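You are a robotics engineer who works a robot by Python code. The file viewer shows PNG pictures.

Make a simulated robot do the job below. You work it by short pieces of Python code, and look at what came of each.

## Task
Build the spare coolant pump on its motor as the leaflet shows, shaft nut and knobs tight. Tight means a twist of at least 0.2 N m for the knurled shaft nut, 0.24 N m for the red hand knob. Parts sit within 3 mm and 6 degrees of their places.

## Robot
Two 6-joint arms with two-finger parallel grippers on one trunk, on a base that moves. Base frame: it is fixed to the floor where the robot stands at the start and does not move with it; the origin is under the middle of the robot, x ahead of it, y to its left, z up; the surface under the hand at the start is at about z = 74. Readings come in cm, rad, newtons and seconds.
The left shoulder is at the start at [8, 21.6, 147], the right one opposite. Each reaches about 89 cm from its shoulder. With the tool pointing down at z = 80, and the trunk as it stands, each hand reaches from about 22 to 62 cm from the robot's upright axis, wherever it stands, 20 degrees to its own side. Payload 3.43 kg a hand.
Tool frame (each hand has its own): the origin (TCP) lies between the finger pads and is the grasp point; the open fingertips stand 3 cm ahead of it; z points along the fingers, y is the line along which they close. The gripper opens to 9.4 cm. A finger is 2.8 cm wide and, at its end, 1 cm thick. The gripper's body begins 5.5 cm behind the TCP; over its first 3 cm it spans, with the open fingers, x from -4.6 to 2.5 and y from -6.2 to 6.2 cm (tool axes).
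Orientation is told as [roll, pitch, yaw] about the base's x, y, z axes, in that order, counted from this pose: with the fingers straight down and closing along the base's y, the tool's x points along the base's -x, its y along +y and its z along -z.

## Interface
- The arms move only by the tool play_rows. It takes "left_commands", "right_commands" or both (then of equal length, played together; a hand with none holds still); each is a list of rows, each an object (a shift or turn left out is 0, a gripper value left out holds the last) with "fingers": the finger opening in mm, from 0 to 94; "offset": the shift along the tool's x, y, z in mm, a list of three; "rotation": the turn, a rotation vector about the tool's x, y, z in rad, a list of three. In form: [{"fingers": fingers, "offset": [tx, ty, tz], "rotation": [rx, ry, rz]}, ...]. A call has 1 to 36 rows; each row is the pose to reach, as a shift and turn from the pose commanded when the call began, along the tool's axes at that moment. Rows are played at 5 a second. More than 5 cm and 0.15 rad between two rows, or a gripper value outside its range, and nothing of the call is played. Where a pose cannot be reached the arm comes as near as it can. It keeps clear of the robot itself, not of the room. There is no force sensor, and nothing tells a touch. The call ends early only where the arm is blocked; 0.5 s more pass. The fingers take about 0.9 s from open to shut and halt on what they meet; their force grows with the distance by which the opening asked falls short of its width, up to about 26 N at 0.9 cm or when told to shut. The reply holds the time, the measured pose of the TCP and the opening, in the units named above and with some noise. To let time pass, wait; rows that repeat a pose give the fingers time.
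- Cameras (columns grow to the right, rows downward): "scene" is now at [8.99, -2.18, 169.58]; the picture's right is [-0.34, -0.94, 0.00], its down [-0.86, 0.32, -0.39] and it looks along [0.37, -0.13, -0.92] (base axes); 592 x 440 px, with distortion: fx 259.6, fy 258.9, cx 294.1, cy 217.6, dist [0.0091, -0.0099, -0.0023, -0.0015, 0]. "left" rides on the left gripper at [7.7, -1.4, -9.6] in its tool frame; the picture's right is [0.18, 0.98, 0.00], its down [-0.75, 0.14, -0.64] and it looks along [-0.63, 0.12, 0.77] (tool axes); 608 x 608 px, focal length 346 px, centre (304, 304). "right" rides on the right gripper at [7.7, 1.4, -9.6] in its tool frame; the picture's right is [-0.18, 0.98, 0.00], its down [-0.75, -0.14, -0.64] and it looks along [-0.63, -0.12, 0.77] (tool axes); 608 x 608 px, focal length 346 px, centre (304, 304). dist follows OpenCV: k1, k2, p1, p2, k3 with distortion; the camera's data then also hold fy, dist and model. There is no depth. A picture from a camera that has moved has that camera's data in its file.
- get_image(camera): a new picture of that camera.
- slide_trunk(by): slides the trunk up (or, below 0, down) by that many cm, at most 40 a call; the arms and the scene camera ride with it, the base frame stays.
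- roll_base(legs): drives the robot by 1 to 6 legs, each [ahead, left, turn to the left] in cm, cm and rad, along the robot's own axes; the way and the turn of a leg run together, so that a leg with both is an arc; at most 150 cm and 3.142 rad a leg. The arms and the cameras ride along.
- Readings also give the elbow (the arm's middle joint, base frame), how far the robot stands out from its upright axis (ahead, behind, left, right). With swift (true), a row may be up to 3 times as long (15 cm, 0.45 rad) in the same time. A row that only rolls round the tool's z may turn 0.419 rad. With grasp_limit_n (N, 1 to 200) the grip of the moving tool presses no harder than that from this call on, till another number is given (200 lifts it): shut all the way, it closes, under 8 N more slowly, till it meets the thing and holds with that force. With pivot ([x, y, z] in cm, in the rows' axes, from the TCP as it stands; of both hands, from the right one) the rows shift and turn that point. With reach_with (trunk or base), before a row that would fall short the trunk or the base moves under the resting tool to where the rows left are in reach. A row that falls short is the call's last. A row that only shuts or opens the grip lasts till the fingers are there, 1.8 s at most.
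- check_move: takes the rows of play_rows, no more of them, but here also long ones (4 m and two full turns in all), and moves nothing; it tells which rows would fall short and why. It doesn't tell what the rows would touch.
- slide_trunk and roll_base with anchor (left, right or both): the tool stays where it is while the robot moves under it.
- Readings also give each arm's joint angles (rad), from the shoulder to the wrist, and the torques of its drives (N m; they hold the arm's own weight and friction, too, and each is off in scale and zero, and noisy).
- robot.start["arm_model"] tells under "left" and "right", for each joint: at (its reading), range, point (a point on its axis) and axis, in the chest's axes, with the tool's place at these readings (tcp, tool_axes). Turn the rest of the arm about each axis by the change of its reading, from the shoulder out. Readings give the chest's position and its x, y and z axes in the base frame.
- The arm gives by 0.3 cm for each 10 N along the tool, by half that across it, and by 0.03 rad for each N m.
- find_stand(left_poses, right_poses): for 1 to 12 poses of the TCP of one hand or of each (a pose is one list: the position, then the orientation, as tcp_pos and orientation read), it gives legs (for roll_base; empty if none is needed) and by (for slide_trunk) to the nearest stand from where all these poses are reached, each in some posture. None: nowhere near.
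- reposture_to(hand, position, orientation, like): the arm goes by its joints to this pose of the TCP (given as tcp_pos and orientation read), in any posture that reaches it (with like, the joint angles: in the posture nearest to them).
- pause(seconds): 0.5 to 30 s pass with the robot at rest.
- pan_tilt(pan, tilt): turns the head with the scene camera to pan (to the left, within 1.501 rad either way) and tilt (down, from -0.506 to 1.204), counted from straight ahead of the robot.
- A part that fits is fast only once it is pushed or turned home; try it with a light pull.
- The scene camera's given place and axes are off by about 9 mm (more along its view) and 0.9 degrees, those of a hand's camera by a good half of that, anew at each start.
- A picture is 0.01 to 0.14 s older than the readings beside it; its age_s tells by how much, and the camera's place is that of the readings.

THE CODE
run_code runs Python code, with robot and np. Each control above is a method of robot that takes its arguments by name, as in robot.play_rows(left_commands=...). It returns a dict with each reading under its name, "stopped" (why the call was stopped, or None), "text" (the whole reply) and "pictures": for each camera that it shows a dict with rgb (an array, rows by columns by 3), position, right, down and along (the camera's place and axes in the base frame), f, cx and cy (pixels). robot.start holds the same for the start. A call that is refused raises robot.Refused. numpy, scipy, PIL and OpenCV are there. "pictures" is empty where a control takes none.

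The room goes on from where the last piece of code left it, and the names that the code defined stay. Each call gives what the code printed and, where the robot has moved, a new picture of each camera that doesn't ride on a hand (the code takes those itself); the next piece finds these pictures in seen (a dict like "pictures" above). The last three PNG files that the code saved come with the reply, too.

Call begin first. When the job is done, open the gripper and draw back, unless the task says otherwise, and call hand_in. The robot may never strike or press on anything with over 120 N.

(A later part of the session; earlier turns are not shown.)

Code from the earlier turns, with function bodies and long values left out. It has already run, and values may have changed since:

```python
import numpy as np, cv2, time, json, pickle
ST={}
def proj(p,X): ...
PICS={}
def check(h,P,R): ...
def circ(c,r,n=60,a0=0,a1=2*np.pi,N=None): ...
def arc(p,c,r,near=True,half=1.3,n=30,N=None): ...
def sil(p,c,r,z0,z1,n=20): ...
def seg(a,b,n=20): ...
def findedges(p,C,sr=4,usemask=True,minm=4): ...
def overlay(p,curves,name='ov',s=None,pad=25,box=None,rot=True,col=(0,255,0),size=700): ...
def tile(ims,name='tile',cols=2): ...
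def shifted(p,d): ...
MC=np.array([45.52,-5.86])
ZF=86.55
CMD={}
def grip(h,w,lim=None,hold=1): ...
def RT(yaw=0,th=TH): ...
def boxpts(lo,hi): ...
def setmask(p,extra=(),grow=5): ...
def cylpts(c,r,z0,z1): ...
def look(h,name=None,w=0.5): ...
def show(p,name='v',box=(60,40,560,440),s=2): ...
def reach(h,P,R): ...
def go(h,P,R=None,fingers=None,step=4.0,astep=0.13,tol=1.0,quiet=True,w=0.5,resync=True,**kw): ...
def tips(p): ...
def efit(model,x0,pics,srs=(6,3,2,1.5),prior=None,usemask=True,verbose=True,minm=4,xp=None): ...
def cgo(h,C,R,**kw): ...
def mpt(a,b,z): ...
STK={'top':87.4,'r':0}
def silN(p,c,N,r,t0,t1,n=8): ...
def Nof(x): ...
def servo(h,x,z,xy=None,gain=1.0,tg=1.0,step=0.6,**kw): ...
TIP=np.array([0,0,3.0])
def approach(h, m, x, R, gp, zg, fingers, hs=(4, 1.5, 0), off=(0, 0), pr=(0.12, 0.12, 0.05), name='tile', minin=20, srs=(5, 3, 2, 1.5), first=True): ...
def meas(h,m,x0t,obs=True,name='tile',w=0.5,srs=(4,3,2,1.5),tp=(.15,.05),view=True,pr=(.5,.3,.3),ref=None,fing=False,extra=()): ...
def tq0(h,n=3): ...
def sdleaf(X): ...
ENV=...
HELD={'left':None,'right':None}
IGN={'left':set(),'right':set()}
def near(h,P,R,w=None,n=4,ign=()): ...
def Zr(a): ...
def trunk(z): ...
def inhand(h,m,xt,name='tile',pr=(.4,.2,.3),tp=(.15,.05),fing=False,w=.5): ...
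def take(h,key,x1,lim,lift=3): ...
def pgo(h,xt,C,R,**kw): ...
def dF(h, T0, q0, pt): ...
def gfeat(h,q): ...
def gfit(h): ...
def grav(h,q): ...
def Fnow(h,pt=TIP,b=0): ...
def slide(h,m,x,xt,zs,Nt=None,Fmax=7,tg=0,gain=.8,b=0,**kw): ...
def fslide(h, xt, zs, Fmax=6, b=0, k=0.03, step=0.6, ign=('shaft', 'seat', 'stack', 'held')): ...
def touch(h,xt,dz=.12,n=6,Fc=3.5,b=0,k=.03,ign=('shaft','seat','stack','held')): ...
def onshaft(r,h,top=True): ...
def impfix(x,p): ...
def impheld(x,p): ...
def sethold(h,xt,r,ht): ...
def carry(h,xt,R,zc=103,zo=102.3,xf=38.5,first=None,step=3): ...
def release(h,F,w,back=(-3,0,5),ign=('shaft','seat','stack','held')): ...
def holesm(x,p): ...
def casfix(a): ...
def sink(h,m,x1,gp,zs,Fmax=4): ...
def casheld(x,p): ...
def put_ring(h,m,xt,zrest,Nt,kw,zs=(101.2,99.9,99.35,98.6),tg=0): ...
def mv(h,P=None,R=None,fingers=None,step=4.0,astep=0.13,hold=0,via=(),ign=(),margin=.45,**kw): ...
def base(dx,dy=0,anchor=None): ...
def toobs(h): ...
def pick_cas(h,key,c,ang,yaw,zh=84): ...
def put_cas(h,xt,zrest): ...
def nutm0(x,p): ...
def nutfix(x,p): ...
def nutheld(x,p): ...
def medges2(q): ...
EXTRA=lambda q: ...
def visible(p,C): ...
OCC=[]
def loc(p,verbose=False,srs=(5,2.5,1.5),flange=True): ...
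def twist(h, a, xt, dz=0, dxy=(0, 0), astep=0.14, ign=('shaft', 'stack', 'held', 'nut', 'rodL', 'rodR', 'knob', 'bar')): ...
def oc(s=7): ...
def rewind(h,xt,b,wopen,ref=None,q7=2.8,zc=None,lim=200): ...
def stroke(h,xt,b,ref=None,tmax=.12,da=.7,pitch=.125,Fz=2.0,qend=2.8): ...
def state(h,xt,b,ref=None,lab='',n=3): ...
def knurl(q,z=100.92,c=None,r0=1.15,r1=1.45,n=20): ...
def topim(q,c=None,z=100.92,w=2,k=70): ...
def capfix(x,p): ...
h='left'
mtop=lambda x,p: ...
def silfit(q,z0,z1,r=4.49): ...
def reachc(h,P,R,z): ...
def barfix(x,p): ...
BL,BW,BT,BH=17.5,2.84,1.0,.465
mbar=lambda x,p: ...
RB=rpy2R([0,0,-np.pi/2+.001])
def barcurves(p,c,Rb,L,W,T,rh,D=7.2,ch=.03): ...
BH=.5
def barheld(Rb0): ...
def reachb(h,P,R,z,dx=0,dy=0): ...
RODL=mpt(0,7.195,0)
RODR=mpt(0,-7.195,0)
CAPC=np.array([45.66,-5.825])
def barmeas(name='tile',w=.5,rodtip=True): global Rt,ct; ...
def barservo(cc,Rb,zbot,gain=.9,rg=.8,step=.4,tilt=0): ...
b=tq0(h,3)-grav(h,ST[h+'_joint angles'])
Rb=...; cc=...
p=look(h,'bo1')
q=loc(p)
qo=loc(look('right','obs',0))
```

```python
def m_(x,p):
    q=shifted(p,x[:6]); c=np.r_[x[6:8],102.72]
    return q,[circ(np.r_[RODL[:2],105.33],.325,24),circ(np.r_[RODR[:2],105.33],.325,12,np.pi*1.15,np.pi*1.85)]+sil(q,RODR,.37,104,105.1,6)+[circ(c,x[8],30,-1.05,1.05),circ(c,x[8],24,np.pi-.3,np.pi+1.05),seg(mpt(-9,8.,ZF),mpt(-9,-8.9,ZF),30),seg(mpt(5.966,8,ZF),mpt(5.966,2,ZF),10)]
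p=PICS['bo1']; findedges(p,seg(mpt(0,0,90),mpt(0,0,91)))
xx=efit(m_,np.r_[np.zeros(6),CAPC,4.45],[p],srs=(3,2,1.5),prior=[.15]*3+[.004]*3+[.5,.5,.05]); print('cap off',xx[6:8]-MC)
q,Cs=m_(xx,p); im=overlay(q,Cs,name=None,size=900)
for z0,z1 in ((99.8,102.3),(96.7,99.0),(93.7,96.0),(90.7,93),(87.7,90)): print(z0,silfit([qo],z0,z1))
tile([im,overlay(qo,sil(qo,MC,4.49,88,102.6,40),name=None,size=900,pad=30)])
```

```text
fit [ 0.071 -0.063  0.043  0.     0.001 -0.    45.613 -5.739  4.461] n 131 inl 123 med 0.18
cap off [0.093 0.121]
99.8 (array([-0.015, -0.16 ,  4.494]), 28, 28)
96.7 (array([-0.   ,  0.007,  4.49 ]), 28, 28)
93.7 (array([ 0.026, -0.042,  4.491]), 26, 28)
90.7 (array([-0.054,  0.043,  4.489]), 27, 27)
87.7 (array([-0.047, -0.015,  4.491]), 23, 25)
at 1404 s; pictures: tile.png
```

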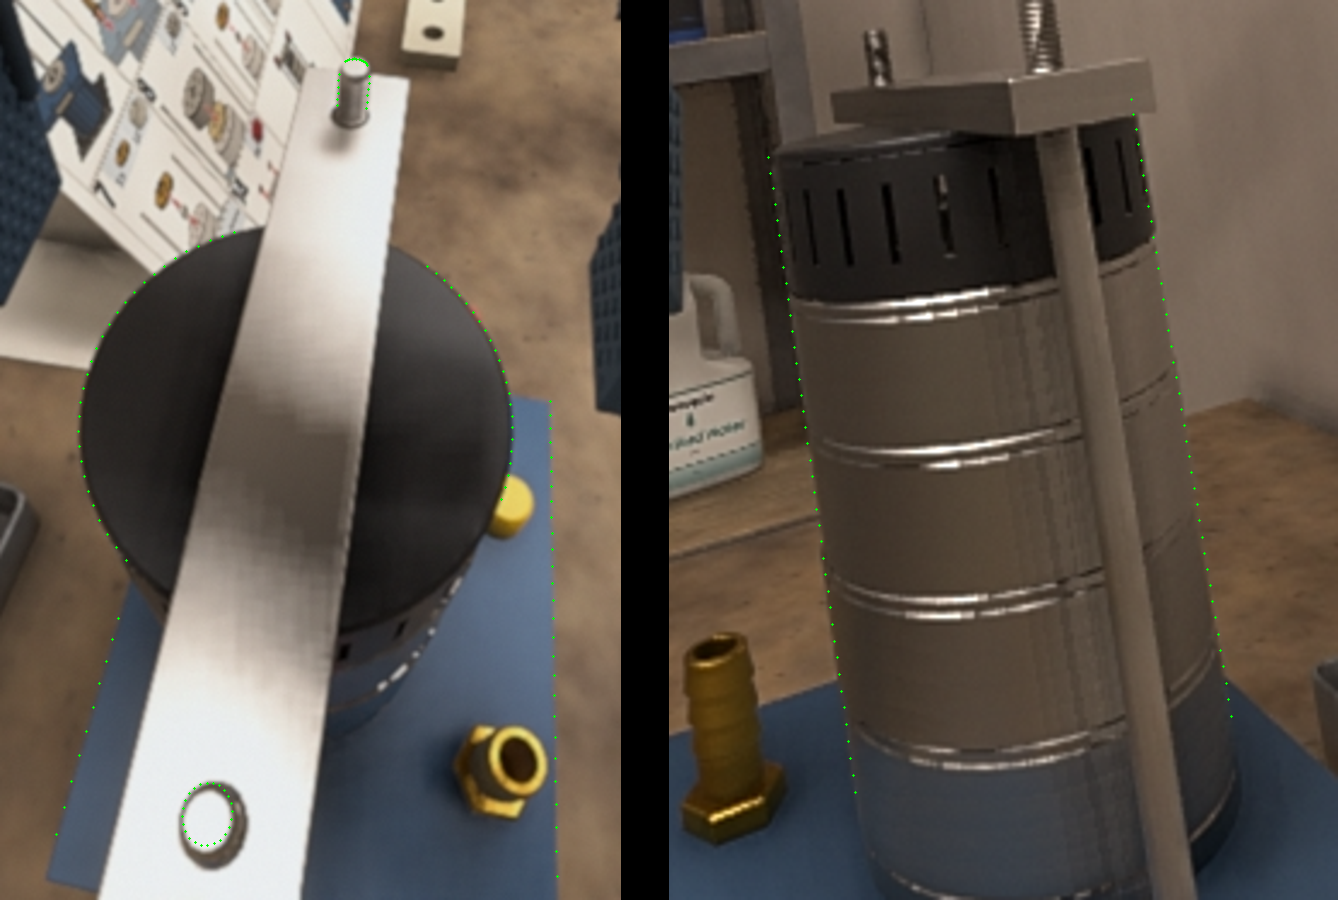

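```python
CAPC=np.array([45.61,-5.78])
go(h,[44,14,109],[0,-.1,-1.0],fingers=70,w=0)
go(h,[40,17,94],[0,-.1,-.3])
go('right',[36,-27,101],[0,-.9,1.05])
trunk(134)
go(h,[39.6,12.5,82],[0,0,0]); look(h,'k1')
go(h,[42,13,82],[0,.15,0]); look(h,'k2')
cgo(h,[39,14,76.2],RT(-.3)); look(h,'k3')
tile([overlay(PICS[n],[circ([39.6,11.9,76.3],1.9,3),circ([39.6,11.9,74],1.9,3)],name=None,size=600,pad=30) for n in('k1','k2','k3')],'tile',3)
```

```text
chest 134.02
Traceback (most recent call last):
  File "code151", line 8, in <module>
    cgo(h,[39,14,76.2],RT(-.3)); look(h,'k3')
    ~~~^^^^^^^^^^^^^^^^^^^^^^^^
  File "code39", line 3, in cgo
    R=asR(R); go(h,np.array(C,float)-R@CORNER,R,**kw)
              ~~^^^^^^^^^^^^^^^^^^^^^^^^^^^^^^^^^^^^^
RuntimeError: too close: {'knobL': -0.01}
at 1418 s; pictures: scene
```

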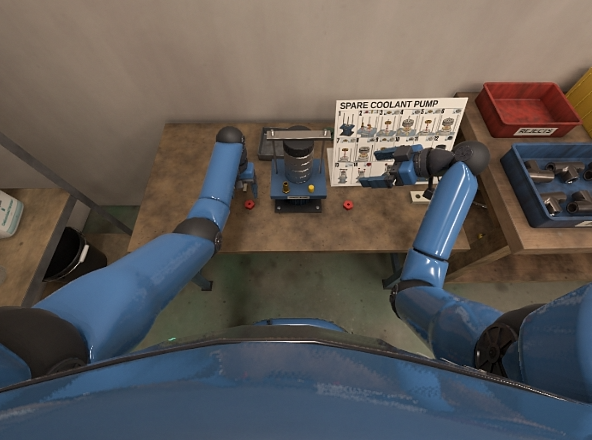

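```python
go(h,[35,14.5,82],[0,-.5,-.3],w=0)
cgo(h,[35.5,13.5,75.3],RT(-.3)); look(h,'k3')
tile([overlay(PICS[n],[circ([39.6,11.9,76.3],1.9,3),circ([39.6,11.9,74],1.9,3)],name=None,size=600,pad=30) for n in('k1','k2','k3')],'tile',3)
```

```text
at 1421 s; pictures: scene, tile.png
```

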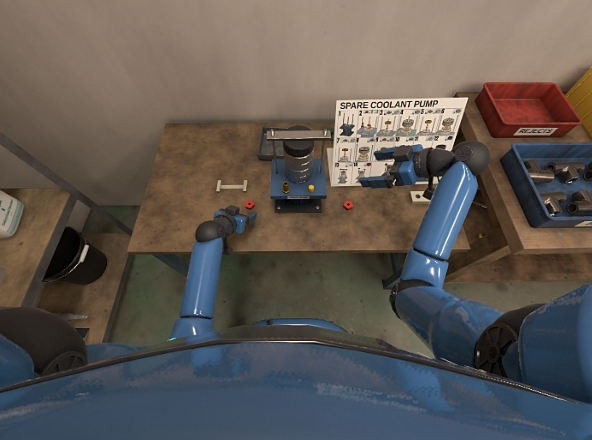

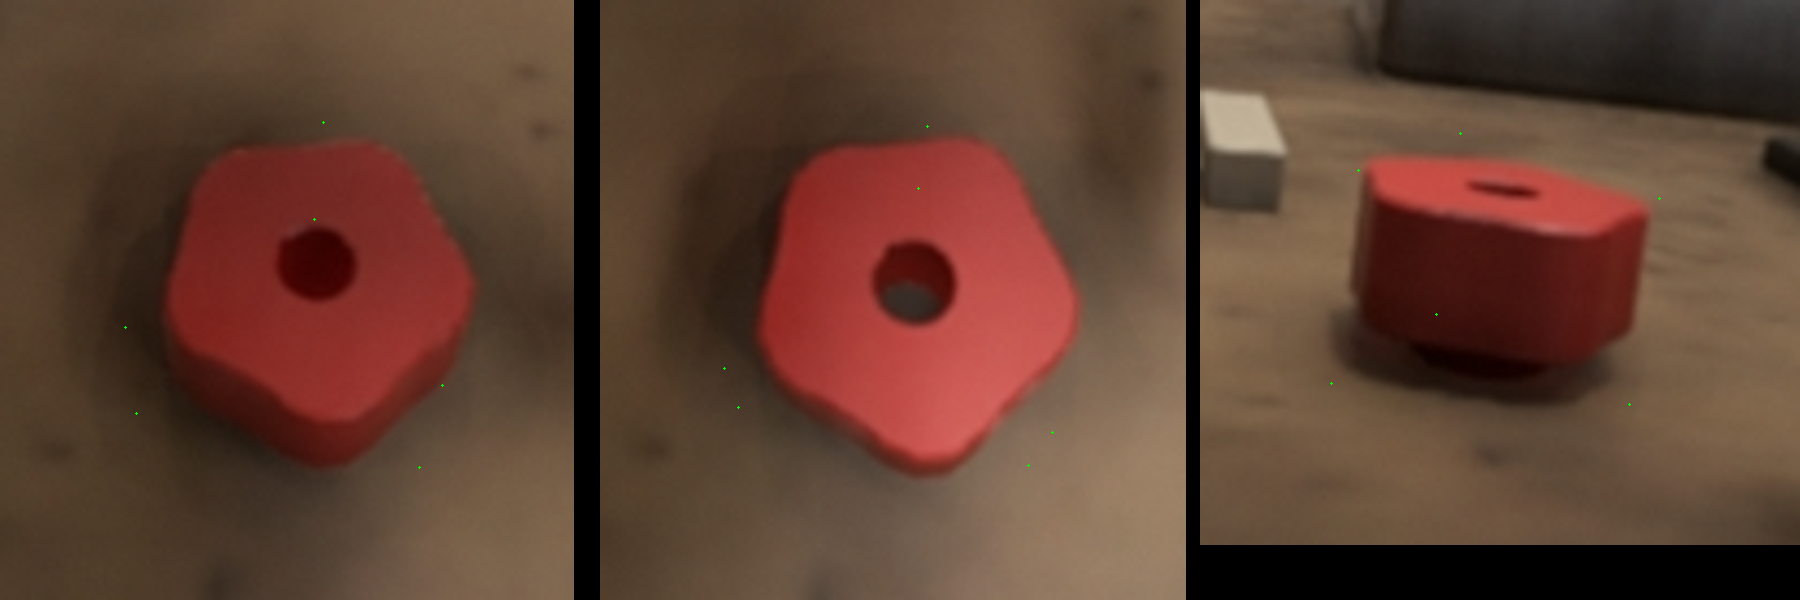

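```python
def frame(N):
    N=np.array(N,float)/np.linalg.norm(N); e1=np.cross([0,1.,0],N); e1/=np.linalg.norm(e1); return np.c_[e1,np.cross(N,e1),N]
def knobcurves(p,c,N,ph,r0,a,H,rh,hc,rc,collar=True):
    # c: centre of the base of the collar; ph: heading of a lobe
    Fm=frame(N); cam=p.setdefault('_kc',Fm.T@(p['position']-c)); th=np.linspace(0,2*np.pi,100,endpoint=False)+np.arctan2(cam[1],cam[0])+np.pi/2
    def out(z,d=0): r=r0+a*np.cos(5*(th-ph))-d; return c+np.c_[r*np.cos(th),r*np.sin(th),np.full(100,z)]@Fm.T
    o=[]; steep=cam[2]-H>.25*np.hypot(*cam[:2])
    T=out(H-.03,.02); B=out(hc+.03,.02)
    if cam[2]>H: o+=[T[3:48]]+([T[53:98]] if steep else [])
    else: o+=[T[53:98]]
    o+=[B[56:95]] if cam[2]>hc else [B[3:48]]
    if steep: o.append(circ(c+Fm[:,2]*H,rh,20,N=N))
    if not steep or cam[2]-H<np.hypot(*cam[:2]):
        r=r0+a*np.cos(5*(th-ph)); X=np.c_[r*np.cos(th),r*np.sin(th)]; d=X-cam[:2]; an=np.arctan2(cam[0]*d[:,1]-cam[1]*d[:,0],-(d@cam[:2]))
        for k in(an.argmax(),an.argmin()): o.append(seg(c+Fm@np.r_[X[k],hc+.2],c+Fm@np.r_[X[k],H-.2],8))
    if collar and cam[2]<.35*np.hypot(*cam[:2]):
        o.append(arc(p,c+Fm[:,2]*.02,rc,cam[2]>0,1.0,12,N=N))
        if cam[2]<.15*np.hypot(*cam[:2]): o+=silN(p,c,Fm[:,2],rc,.08,hc-.12,4)
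    return o
ps=[PICS[n] for n in('k1','k2','k3')]
mk=lambda x,p: knobcurves(p,np.r_[x[:2],74.],[0,0,1],*x[2:])
xk=efit(mk,[39.55,11.93,np.pi+.1,1.65,.12,2.15,.45,.5,.9],ps,srs=(6,4,3,2,1.5),prior=[.5,.5,.5,.3,.1,.4,.1,.3,.3])
tile([overlay(p,mk(xk,p),name=None,size=600,pad=15) for p in ps],'tile',3)
```

```text
fit [39.891 11.726  3.419  1.614  0.105  2.029  0.431  0.5    1.492] n 399 inl 266 med 0.32
at 1421 s; pictures: tile.png
```

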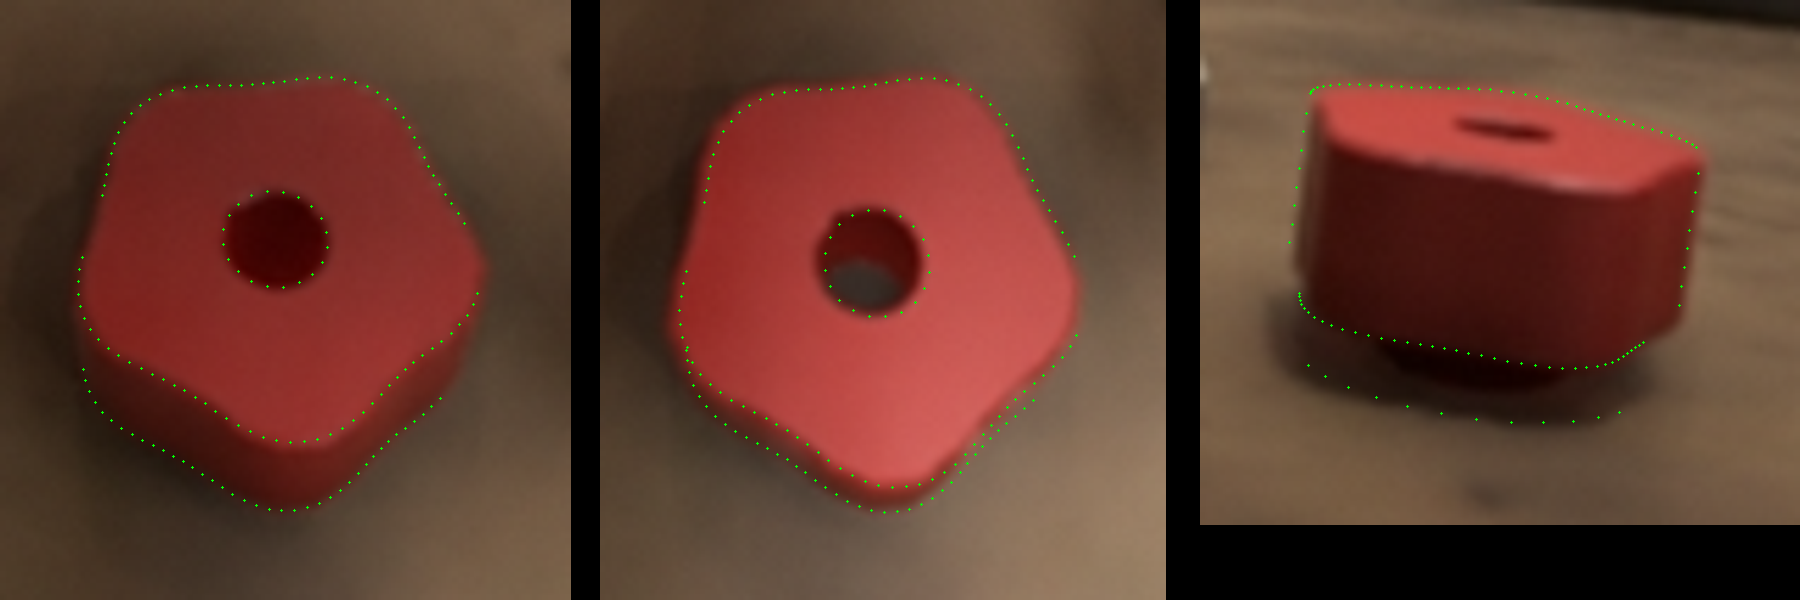

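```python
def mk2(x,p):
    i=[id(a) for a in ps].index(id(p)); return knobcurves(p,np.r_[x[7+2*i:9+2*i],74.],[0,0,1],*x[:7])
xk2=efit(mk2,np.r_[3.419,1.62,.11,2.05,.43,.5,1.0,[39.89,11.73]*3],ps,srs=(2.5,1.5),prior=[.1,.1,.05,.1,.1,.1,.1]+[.1]*6)
KS=dict(r0=xk2[1],a=xk2[2],H=xk2[3],rh=xk2[4],hc=xk2[5],rc=xk2[6]); print(KS)
def supp(d):
    th=np.linspace(0,2*np.pi,720); r=KS['r0']+KS['a']*np.cos(5*th); return (r*np.cos(th-d)).max()
print([round(supp(d)+supp(d+np.pi),3) for d in np.linspace(0,.314,7)],supp(0),supp(np.pi))
KOFF=(supp(0)-supp(np.pi))/2
def kfix(ph): return lambda x,p: knobcurves(p,np.array(x[:3]),[0,0,1],ph,**KS)
ph=xk2[0]; yw=(ph-np.pi/2+.31416)%.62832-.31416; lobe=[ph+k*2*np.pi/5 for k in range(5)]; lobe=max(lobe,key=lambda a:abs(np.cos(a-np.pi/2-yw))); print(yw,lobe)
ENV['knobL']=('c',(39.89,11.73),1.76,74,76.1)
go(h,[37,12.5,83],[0,-.3,-.1],fingers=52)
x1=approach(h,kfix(ph),[39.89,11.73,74.0],[0,0,yw],TIP,74.62,52,hs=(4,2,.8,0),off=KOFF*np.array([np.cos(lobe),np.sin(lobe)]),pr=(.15,.15,.06))
```

```text
fit [ 3.423  1.614  0.11   2.016  0.433  0.482  0.879 39.895 11.717 39.902 11.796 39.945 11.673] n 406 inl 359 med 0.16
{'r0': np.float64(1.614155598270616), 'a': np.float64(0.11041287395849668), 'H': np.float64(2.016253259958813), 'rh': np.float64(0.43295979191001827), 'hc': np.float64(0.481641678681761), 'rc': np.float64(0.8794412877233032)}
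[np.float64(3.26), np.float64(3.285), np.float64(3.307), np.float64(3.324), np.float64(3.337), np.float64(3.344), np.float64(3.347)] 1.7245684722291126 1.5353306826348565
-0.03272135220859629 4.679672036022217
dz 4 part [39.9  11.66 74.02] inl 126 / 149 grip pt - goal [-0.15 -0.07  0.07] rot [-3. -4. -4.]
dz 2 part [39.86 11.63 74.02] inl 107 / 149 grip pt - goal [ 0.09 -0.09  0.04] rot [-3. -2.  3.]
dz 0.8 part [39.9  11.68 74.05] inl 107 / 149 grip pt - goal [ 0.08 -0.01  0.06] rot [ 4.  7. -3.]
dz 0 part [39.98 11.76 73.99] inl 102 / 149 grip pt - goal [-0.09 -0.01 -0.03] rot [ 4.  8. -2.]
at 1429 s; pictures: scene, tile.png
```

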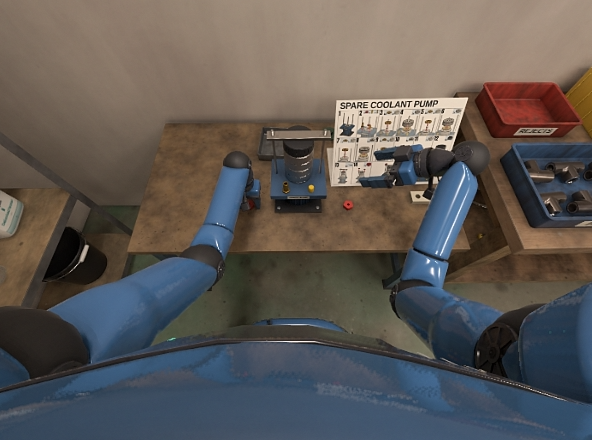

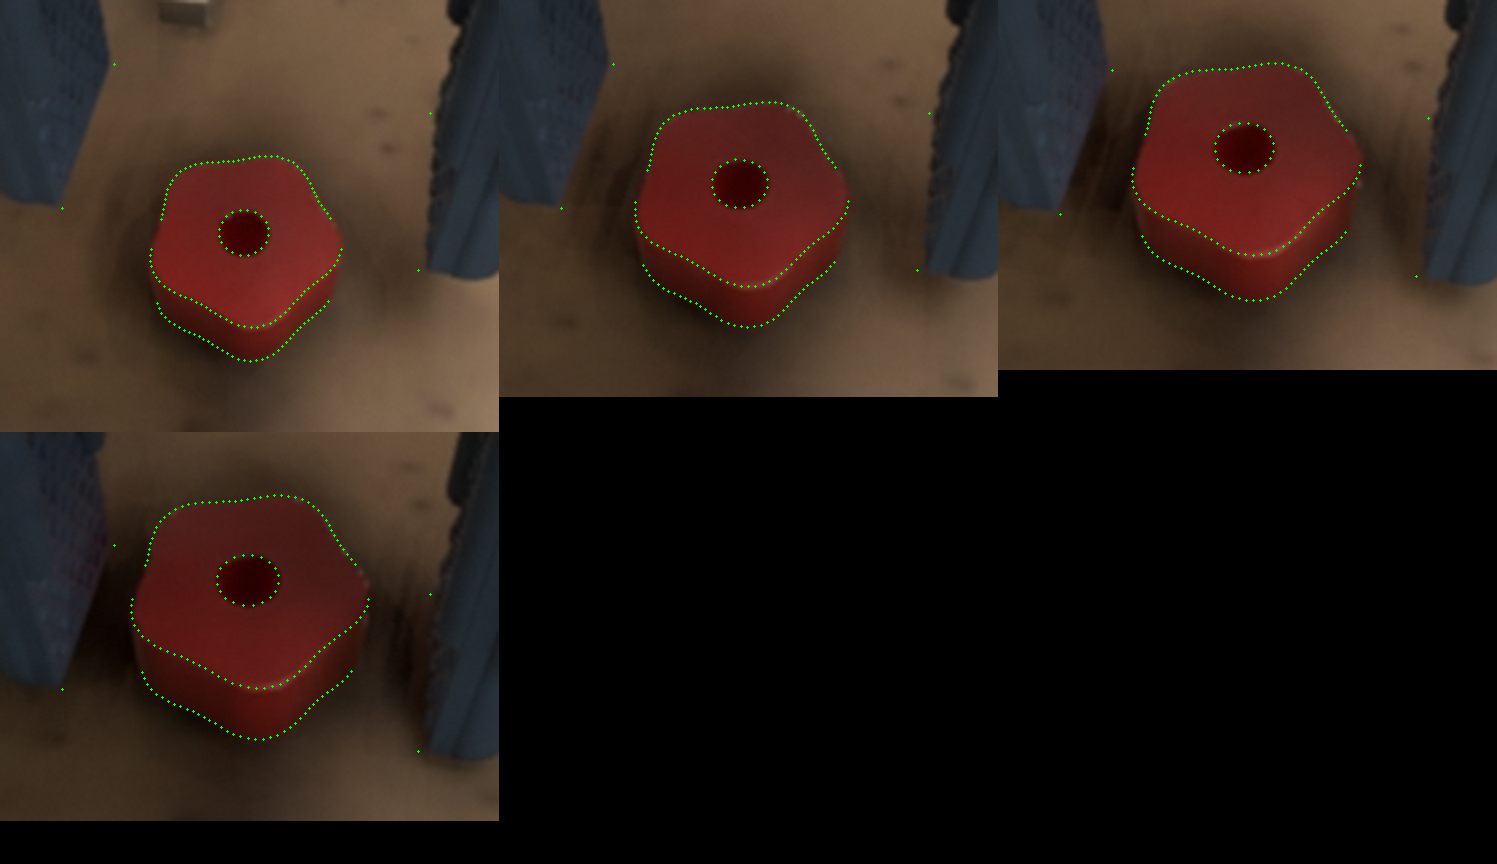

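```python
p=approach.p
IGN[h]={'knobL'}
print(grip(h,37)); print(grip(h,0,lim=6)); print(grip(h,0,lim=200))
mv(h,CMD[h][0]+[0,0,3],step=.8); ENV.pop('knobL'); IGN[h]=set()
def kheld(x,p): return knobcurves(p,np.array(x[:3]),Nof(x),x[5],**KS)
def yawof(R): return np.arctan2(-R[1,0],-R[0,0])
def kinhand(h,xt,pht,name='tile'):
    p=look(h); c=p['tcp']+p['R']@xt[0]; N=p['R']@xt[1]; q=setmask(dict(p),grow=2)
    x=efit(kheld,np.r_[c,N[:2]/N[2],yawof(p['R'])+pht],[q],srs=(4,3,2,1.5),prior=[.2,.2,.1,.03,.02,.1],verbose=False)
    xt=(p['R'].T@(x[:3]-p['tcp']),p['R'].T@Nof(x)); pht=x[5]-yawof(p['R'])
    print('in hand',xt[0].round(2),xt[1].round(3),'ph',round(pht,3),'inl',efit.inl,efit.n,'w',ST[h+'_gripper_width']); overlay(q,kheld(x,q)+[tips(p)],name,size=700); return xt,pht
xt=(p['R'].T@(x1-p['tcp']),p['R'].T@[0,0,1.]); print(xt)
xt,pht=kinhand(h,xt,-np.pi/2)
```

```text
3.67
3.49
3.4
(array([-0.094,  0.102,  3.594]), array([ 0.008,  0.004, -1.   ]))
in hand [-0.13 -0.    3.7 ] [ 0.031 -0.007 -0.999] ph -1.55 inl 112 131 w 3.4
at 1433 s; pictures: scene, tile.png
```

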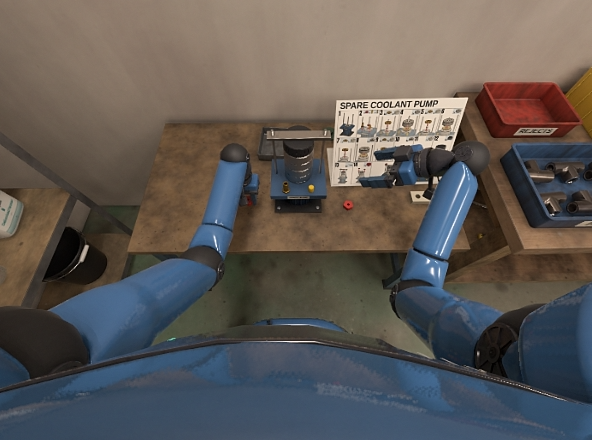

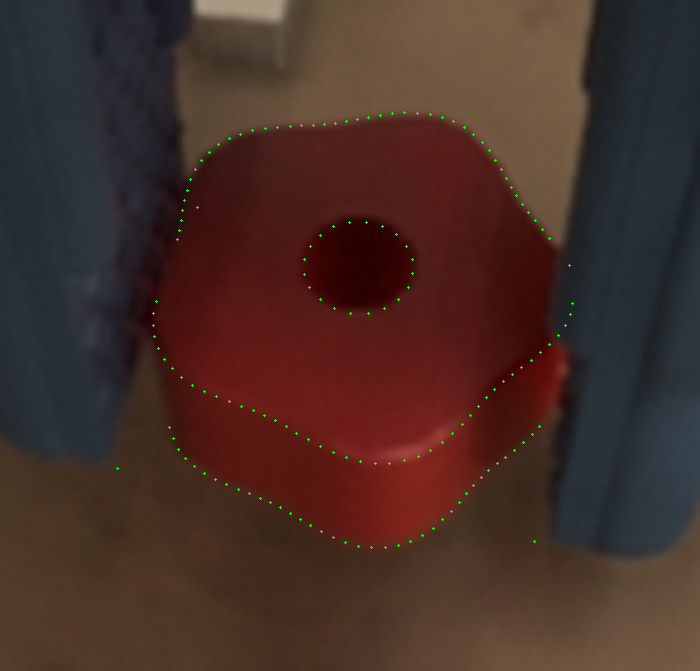

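```python
xt=(np.array([-.11,0,3.64]),np.array([.01,0,-1.])); sethold(h,xt,1.75,2.05)
go(h,[41,14,92],[0,0,0],step=3)
trunk(149.5)
go(h,[44,12,110.6],[0,-.05,0],step=3)
pgo(h,xt,[*RODL[:2],107.4],[0,0,0],step=2)
for P,R in (([36,-12,104],[0,-.95,.85]),([35,-16,104],[0,-.95,.95]),([36,-20,104],[0,-.95,1.05])):
    print(P,reach('right',P,R),near('right',P,R,9.4), check('right',P,R)[:150])
p=look(h,'kn1'); q=loc(p); print(q['inl'],q['dx']); show(p,'v',box=(0,0,608,608),s=1.5)
```

```text
chest 149.56
[36, -12, 104] (array([-0.02, -0.02,  0.  ,  1.79,  0.73, -1.14, -0.93]), 0.78) {'barOn': 1.58, 'rodR': 2.68, 'stack': 3.36, 'otherhand': 11.33} every row is in reach
[35, -16, 104] (array([ 0.13, -0.  ,  0.  ,  1.77,  0.84, -1.3 , -1.11]), 0.7) {'barOn': 3.22, 'rodR': 4.98, 'stack': 6.83, 'plug': 13.8} every row is in reach
[36, -20, 104] (array([ 0.24,  0.09,  0.  ,  1.67,  0.91, -1.46, -1.26]), 0.55) {'barOn': 5.4, 'rodR': 7.11, 'stack': 9.7, 'plug': 14.7} every row is in reach
87 [-0.052 -0.038  0.071  0.001  0.001  0.   ]
at 1443 s; pictures: scene, v.png
```

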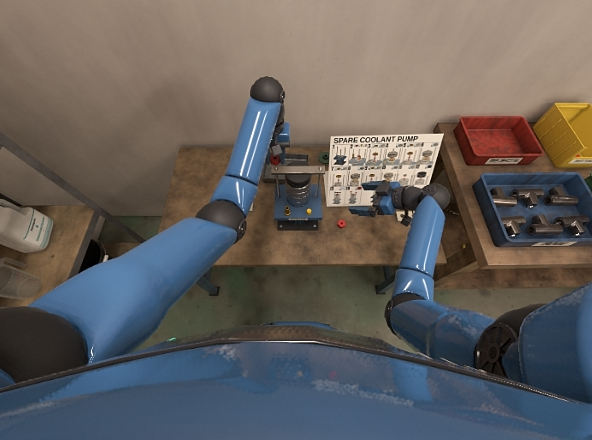

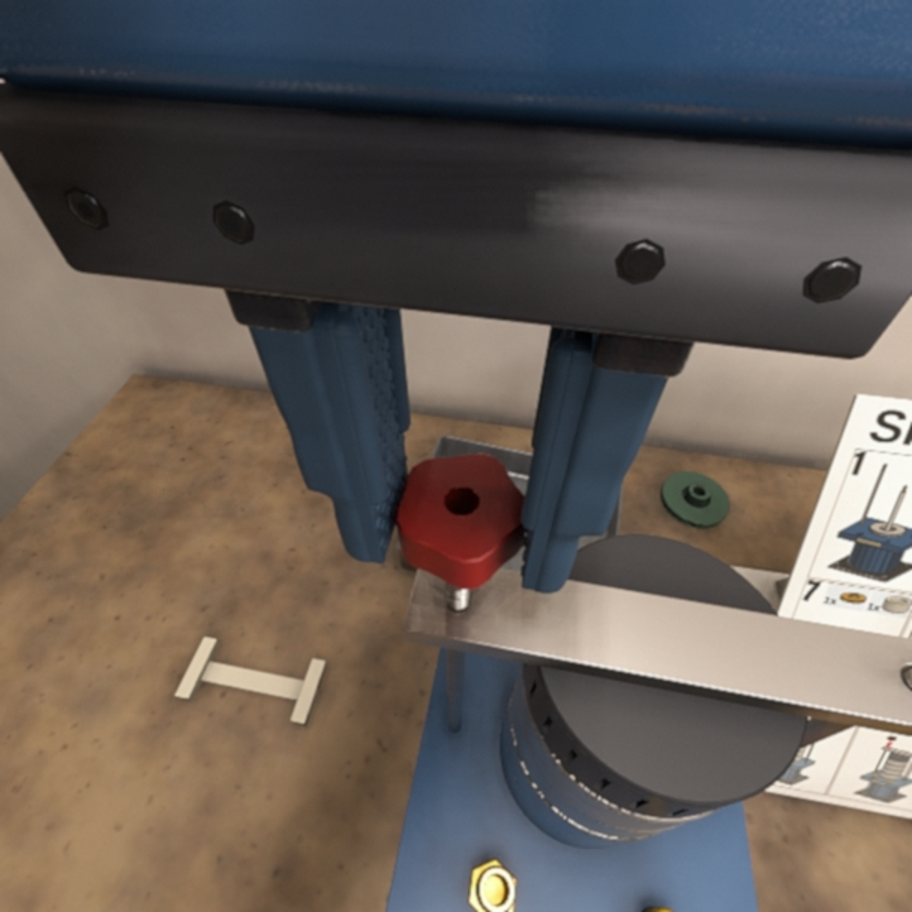

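```python
go('right',[34.5,-14,104.5],[0,-.95,.85],step=3)
qo=loc(look('right','ko1')); print(qo['inl'],qo['dx'],qo['position'])
qk=loc(look(h,'kn1',0)); 
p=PICS['bo1']; qb=m_(xx,p)[0]
qk=setmask(qk,extra=[qk['tcp']+HELD[h]@qk['R'].T]) 
for q_ in (qo,qk,qb): q_.pop('_cam',None)
mb=lambda x,p: barcurves(p,np.array(x[:3]),Zr(x[3]),BL,BW,BT,BH,7.195)
xbar=efit(mb,[45.56,-5.85,103.78,.004],[qo,qk,qb],srs=(3,2,1.5),prior=[.2,.2,.1,.02])
tile([overlay(a,mb(xbar,a)+sil(a,RODL,.37,104,105.2,6),name=None,size=800) for a in (qo,qk)])
show(qo,'v',box=(0,0,608,608),s=1.5)
```

```text
125 [ 0.082  0.039  0.118  0.001 -0.002  0.001] [ 24.863 -21.894 104.169]
fit [ 45.559  -5.8   103.766   0.003] n 338 inl 236 med 0.33
at 1446 s; pictures: scene, tile.png, v.png
```

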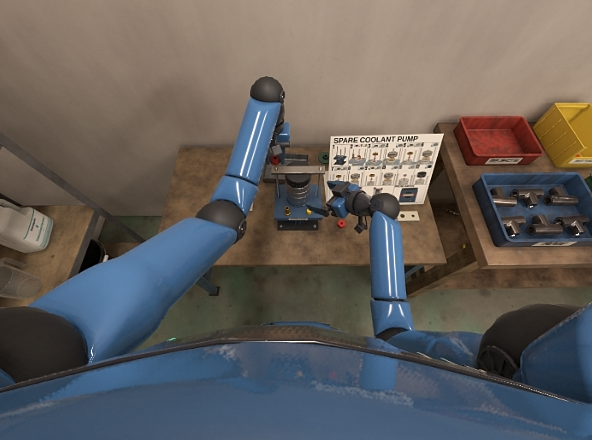

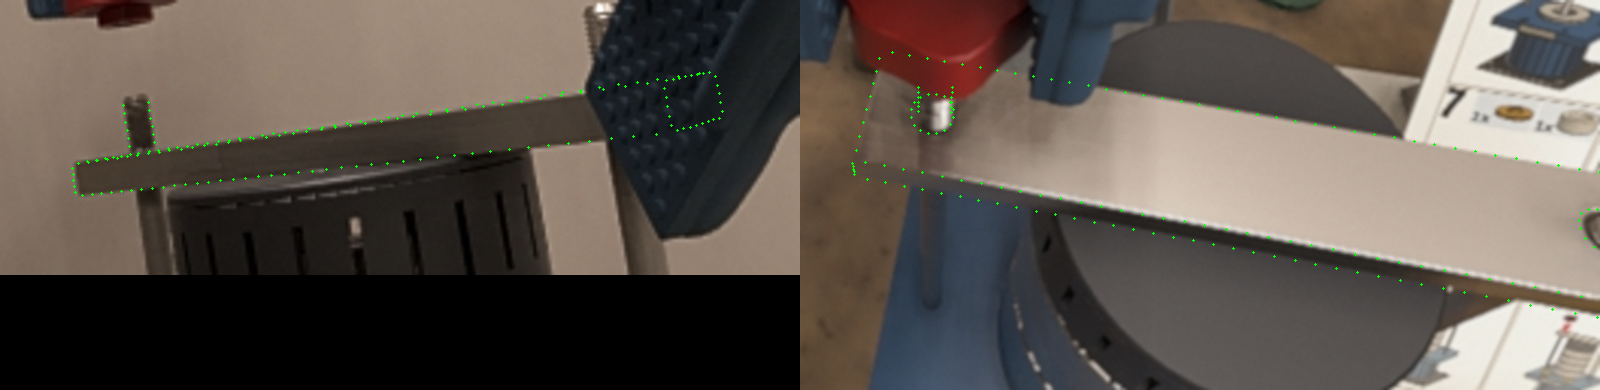

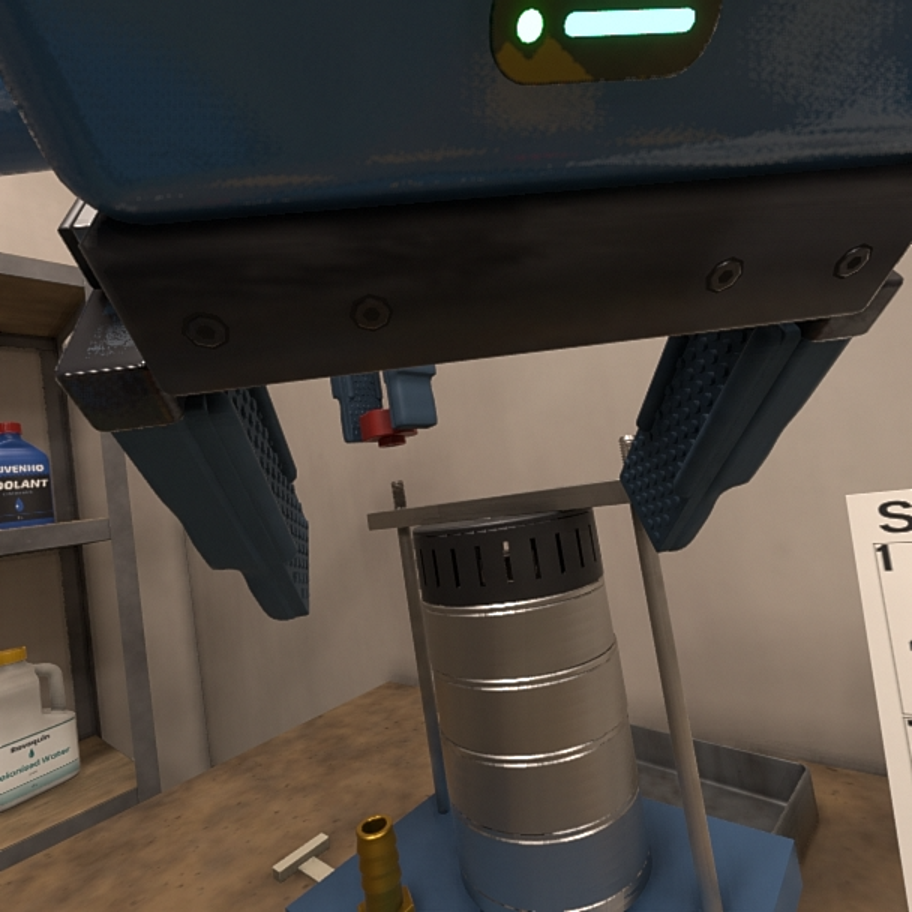

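```python
XBAR=xbar.copy()
def EXTRA(q):
    if q['position'][2]<110: return []
    f=lambda a,b: XBAR[:3]+Zr(XBAR[3])@[a,b,-.02]; w=BW/2-.03; l=BL/2-.03
    return [seg(f(w,-l+.3),f(w,l-.3),36),seg(f(-w,-l+.3),f(-w,l-.3),36),seg(f(-w+.2,l),f(w-.2,l),10),seg(f(-w+.2,-l),f(w-.2,-l),10),circ(np.r_[CAPC,102.73],4.45,60)]
_look0=globals().get('_look0',look)
KMASK={'left':None,'right':None}   # world place of knobs on the rods, for masks
def look(h,name=None,w=0.5):
    p=_look0(h,name,w); ex=[cylpts(c,1.8,c[2],c[2]+2.1) for c in KMASK.values() if c is not None and (c-p['position'])@p['along']>3]
    if HELD[h] is not None: ex.append(p['tcp']+HELD[h]@p['R'].T)
    return setmask(p,extra=ex) if ex else p
def other(h): return 'right' if h=='left' else 'left'
def kmeas(h,xt,pht,rod,name='tile',w=.5,obs=True,pr=(.15,.15,.1,.015,.01,.1)):
    q=loc(look(h,w=w)); c=q['tcp']+q['R']@xt[0]; N=q['R']@xt[1]; x0=np.r_[c,N[:2]/N[2],yawof(q['R'])+pht]; pics=[setmask(dict(q),grow=2)]
    x=efit(kheld,x0,pics,srs=(3,2,1.5),prior=pr,verbose=False); xa=x.copy()
    if obs:
        qo=setmask(loc(look(other(h),'obs',0))); 
        fm=np.ones((608,608),np.uint8)
        for s in(1,-1):
            B=boxpts((-1.42,q['grip']/2-.05,-3),(1.42,q['grip']/2+1.2,3.03))*[1,s,1]; X=q['tcp']+B@q['R'].T
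            if np.linalg.norm(X.mean(0)-qo['position'])<np.linalg.norm(c-qo['position'])+1.0: cv2.fillConvexPoly(fm,cv2.convexHull(proj(qo,X).astype(np.int32)),0)
        qo['mask']=qo['mask']*cv2.erode(fm,np.ones((3,3),np.uint8)); pics.append(qo)
        x=efit(kheld,x,pics,srs=(3,2,1.5),prior=pr,xp=x0,verbose=False)
    xt=(q['R'].T@(x[:3]-q['tcp']),q['R'].T@Nof(x)); pht=x[5]-yawof(q['R'])
    print('off',(x[:2]-rod[:2]).round(2),'(own',(xa[:2]-rod[:2]).round(2),') z %.2f'%x[2],'tilt',x[3:5].round(3),'inl',efit.inl,'/',efit.n,'| tool',xt[0].round(2),'ph %.2f'%pht,'w',ST[h+'_gripper_width'],'loc',q['inl'],q['dx'][:3].round(2))
    tile([overlay(a,kheld(x,a)+sil(a,rod,.37,103.9,105.3,6),name=None,size=700,pad=14) for a in pics],name)
    meas.q=q; return x,xt,pht
KS['rc']=.8
x,xt,pht=kmeas(h,xt,pht,RODL)
KIG=('held','rodL','rodR','barOn','stack')
servo(h,x,106.1,xy=RODL[:2],gain=.8,tg=0,ign=KIG); x,xt,pht=kmeas(h,xt,pht,RODL)
b=tq0(h,3)-grav(h,ST[h+'_joint angles'])
```

```text
off [-0.04 -0.09] (own [ 0.11 -0.06] ) z 107.57 tilt [-0.007  0.006] inl 156 / 207 | tool [ 0.01 -0.04  3.55] ph -1.56 w 3.4 loc 155 [-0.01 -0.01 -0.01]
off [-0.08  0.14] (own [0.01 0.15] ) z 106.06 tilt [-0.018  0.003] inl 137 / 204 | tool [-0.02 -0.02  3.53] ph -1.52 w 3.4 loc 146 [-0.01  0.06 -0.04]
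at 1449 s; pictures: scene, tile.png
```

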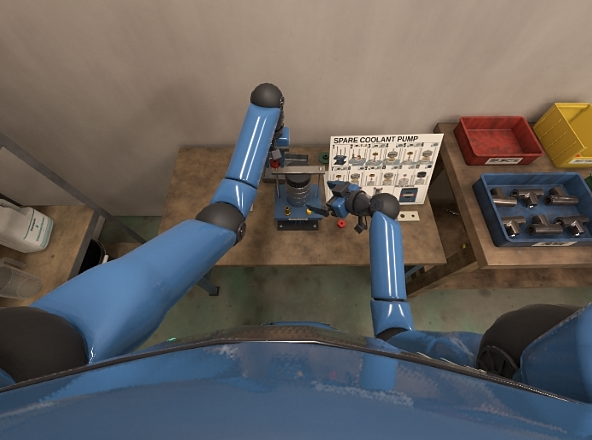

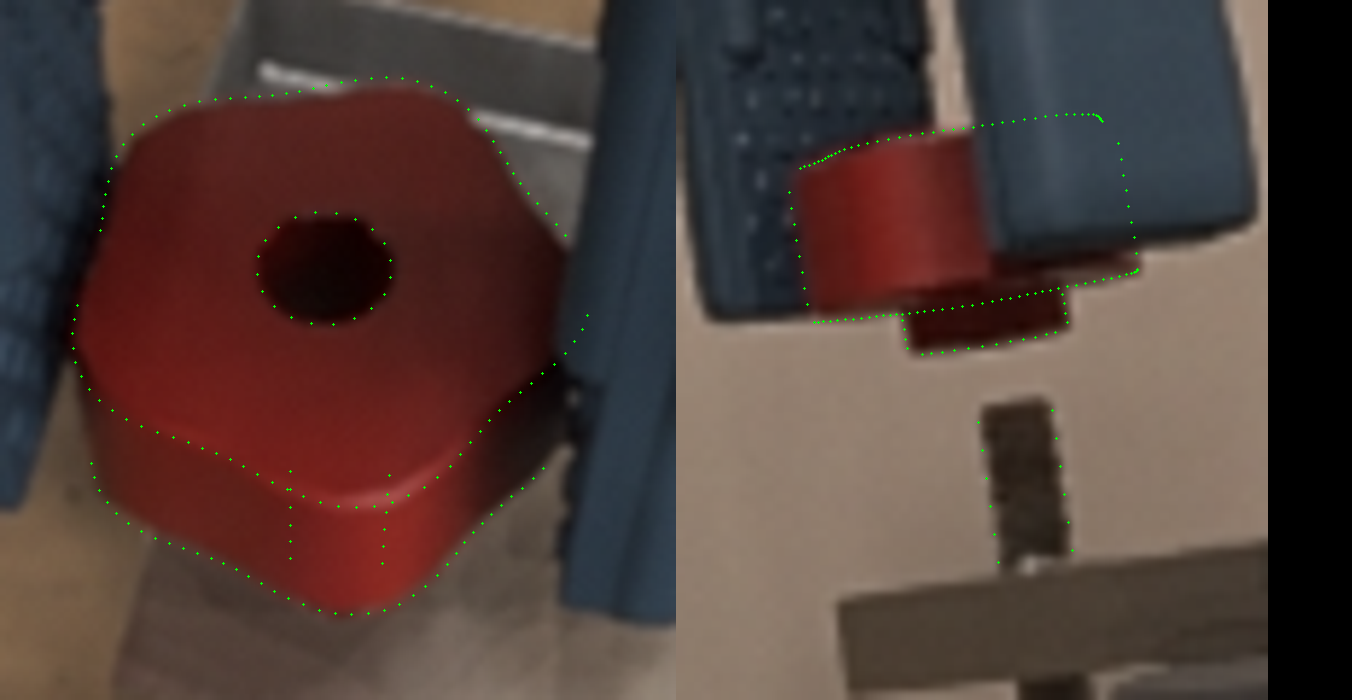

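```python
for i in range(5):
    servo(h,x,105.6,xy=RODL[:2],gain=.7,tg=0,ign=KIG,step=.3); x,xt,pht=kmeas(h,xt,pht,RODL)
    if np.linalg.norm(x[:2]-RODL[:2])<.06: break
print(Fnow(h,xt[0],b))
```

```text
off [-0.08  0.01] (own [-0.01  0.02] ) z 105.60 tilt [-0.032  0.002] inl 152 / 201 | tool [-0.05 -0.01  3.52] ph -1.54 w 3.4 loc 146 [-0.08  0.11 -0.03]
off [0.05 0.01] (own [0.13 0.01] ) z 105.65 tilt [-0.034 -0.002] inl 137 / 206 | tool [-0.05 -0.01  3.52] ph -1.55 w 3.4 loc 144 [-0.05  0.04  0.01]
[0.1 0.1 0.3]
at 1451 s; pictures: scene, tile.png
```

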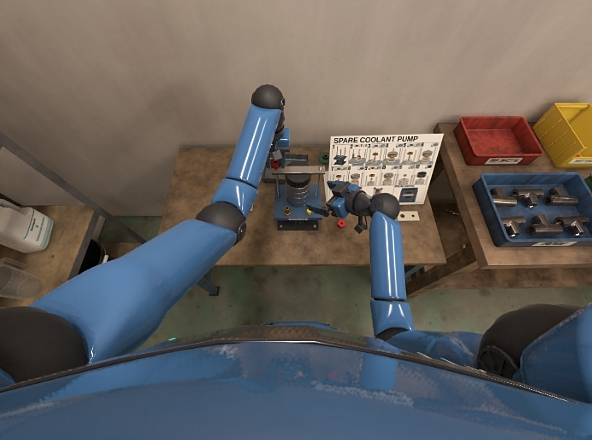

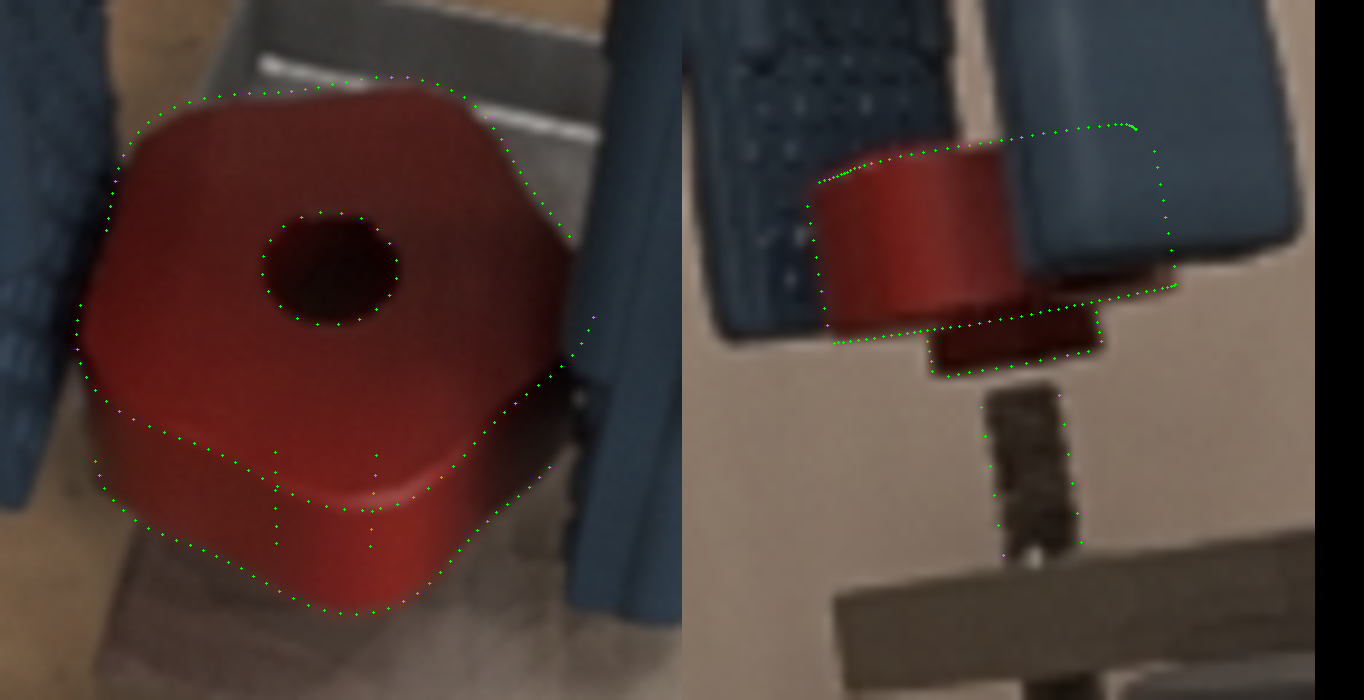

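```python
for i in range(9):
    F=Fnow(h,xt[0],b)
    d=np.r_[np.clip((RODL[:2]-x[:2])*.4,-.06,.06) if x[2]>105.25 else np.clip(.025*F[:2]*(np.abs(F[:2])>1),-.1,.1),-.15 if x[2]>105.05 else -.22]
    mv(h,CMD[h][0]+d,step=.15,ign=KIG); x,xt,pht=kmeas(h,xt,pht,RODL); F=Fnow(h,xt[0],b); print('    F',F)
    if F[2]>2.5: break
```

```text
off [-0.  0.] (own [0.08 0.01] ) z 105.48 tilt [-0.038 -0.002] inl 147 / 201 | tool [-0.04 -0.01  3.49] ph -1.55 w 3.4 loc 147 [-0.01  0.04 -0.08]
    F [ 0.2 -0.   0.2]
off [-0.04 -0.01] (own [ 0.04 -0.  ] ) z 105.30 tilt [-0.038 -0.001] inl 142 / 200 | tool [-0.04 -0.01  3.49] ph -1.54 w 3.4 loc 147 [-0.07  0.03 -0.04]
    F [0.2 0.1 0.1]
off [-0.07 -0.01] (own [-0.01  0.  ] ) z 105.14 tilt [-0.036 -0.001] inl 142 / 201 | tool [-0.05 -0.01  3.52] ph -1.54 w 3.4 loc 152 [-0.05 -0.01  0.02]
    F [0.8 0.2 0.2]
off [-0.03 -0.05] (own [ 0.03 -0.04] ) z 104.93 tilt [-0.031 -0.002] inl 123 / 202 | tool [-0.05 -0.01  3.54] ph -1.55 w 3.4 loc 146 [-0.02  0.01 -0.06]
    F [ 0.   0.1 -0.3]
off [-0.   -0.06] (own [ 0.07 -0.06] ) z 104.78 tilt [-0.028 -0.004] inl 134 / 208 | tool [-0.04 -0.    3.53] ph -1.54 w 3.4 loc 145 [-0.07  0.04 -0.02]
    F [-0.1 -0.   0.1]
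off [-0.01 -0.06] (own [ 0.06 -0.06] ) z 104.54 tilt [-0.028 -0.004] inl 133 / 201 | tool [-0.04 -0.    3.53] ph -1.55 w 3.4 loc 139 [-0.09 -0.06  0.01]
    F [-0.1 -0.1  1.3]
off [-0.01 -0.01] (own [ 0.05 -0.  ] ) z 104.28 tilt [-0.025 -0.005] inl 125 / 196 | tool [-0.04 -0.01  3.54] ph -1.55 w 3.4 loc 141 [-0.09 -0.04  0.03]
    F [1.1 0.5 0.6]
off [-0.01 -0.  ] (own [0.05 0.  ] ) z 104.27 tilt [-0.023 -0.005] inl 128 / 195 | tool [-0.04 -0.01  3.55] ph -1.55 w 3.4 loc 140 [-0.08 -0.03  0.03]
    F [-0.1  0.5  3.6]
at 1461 s; pictures: scene, tile.png
```

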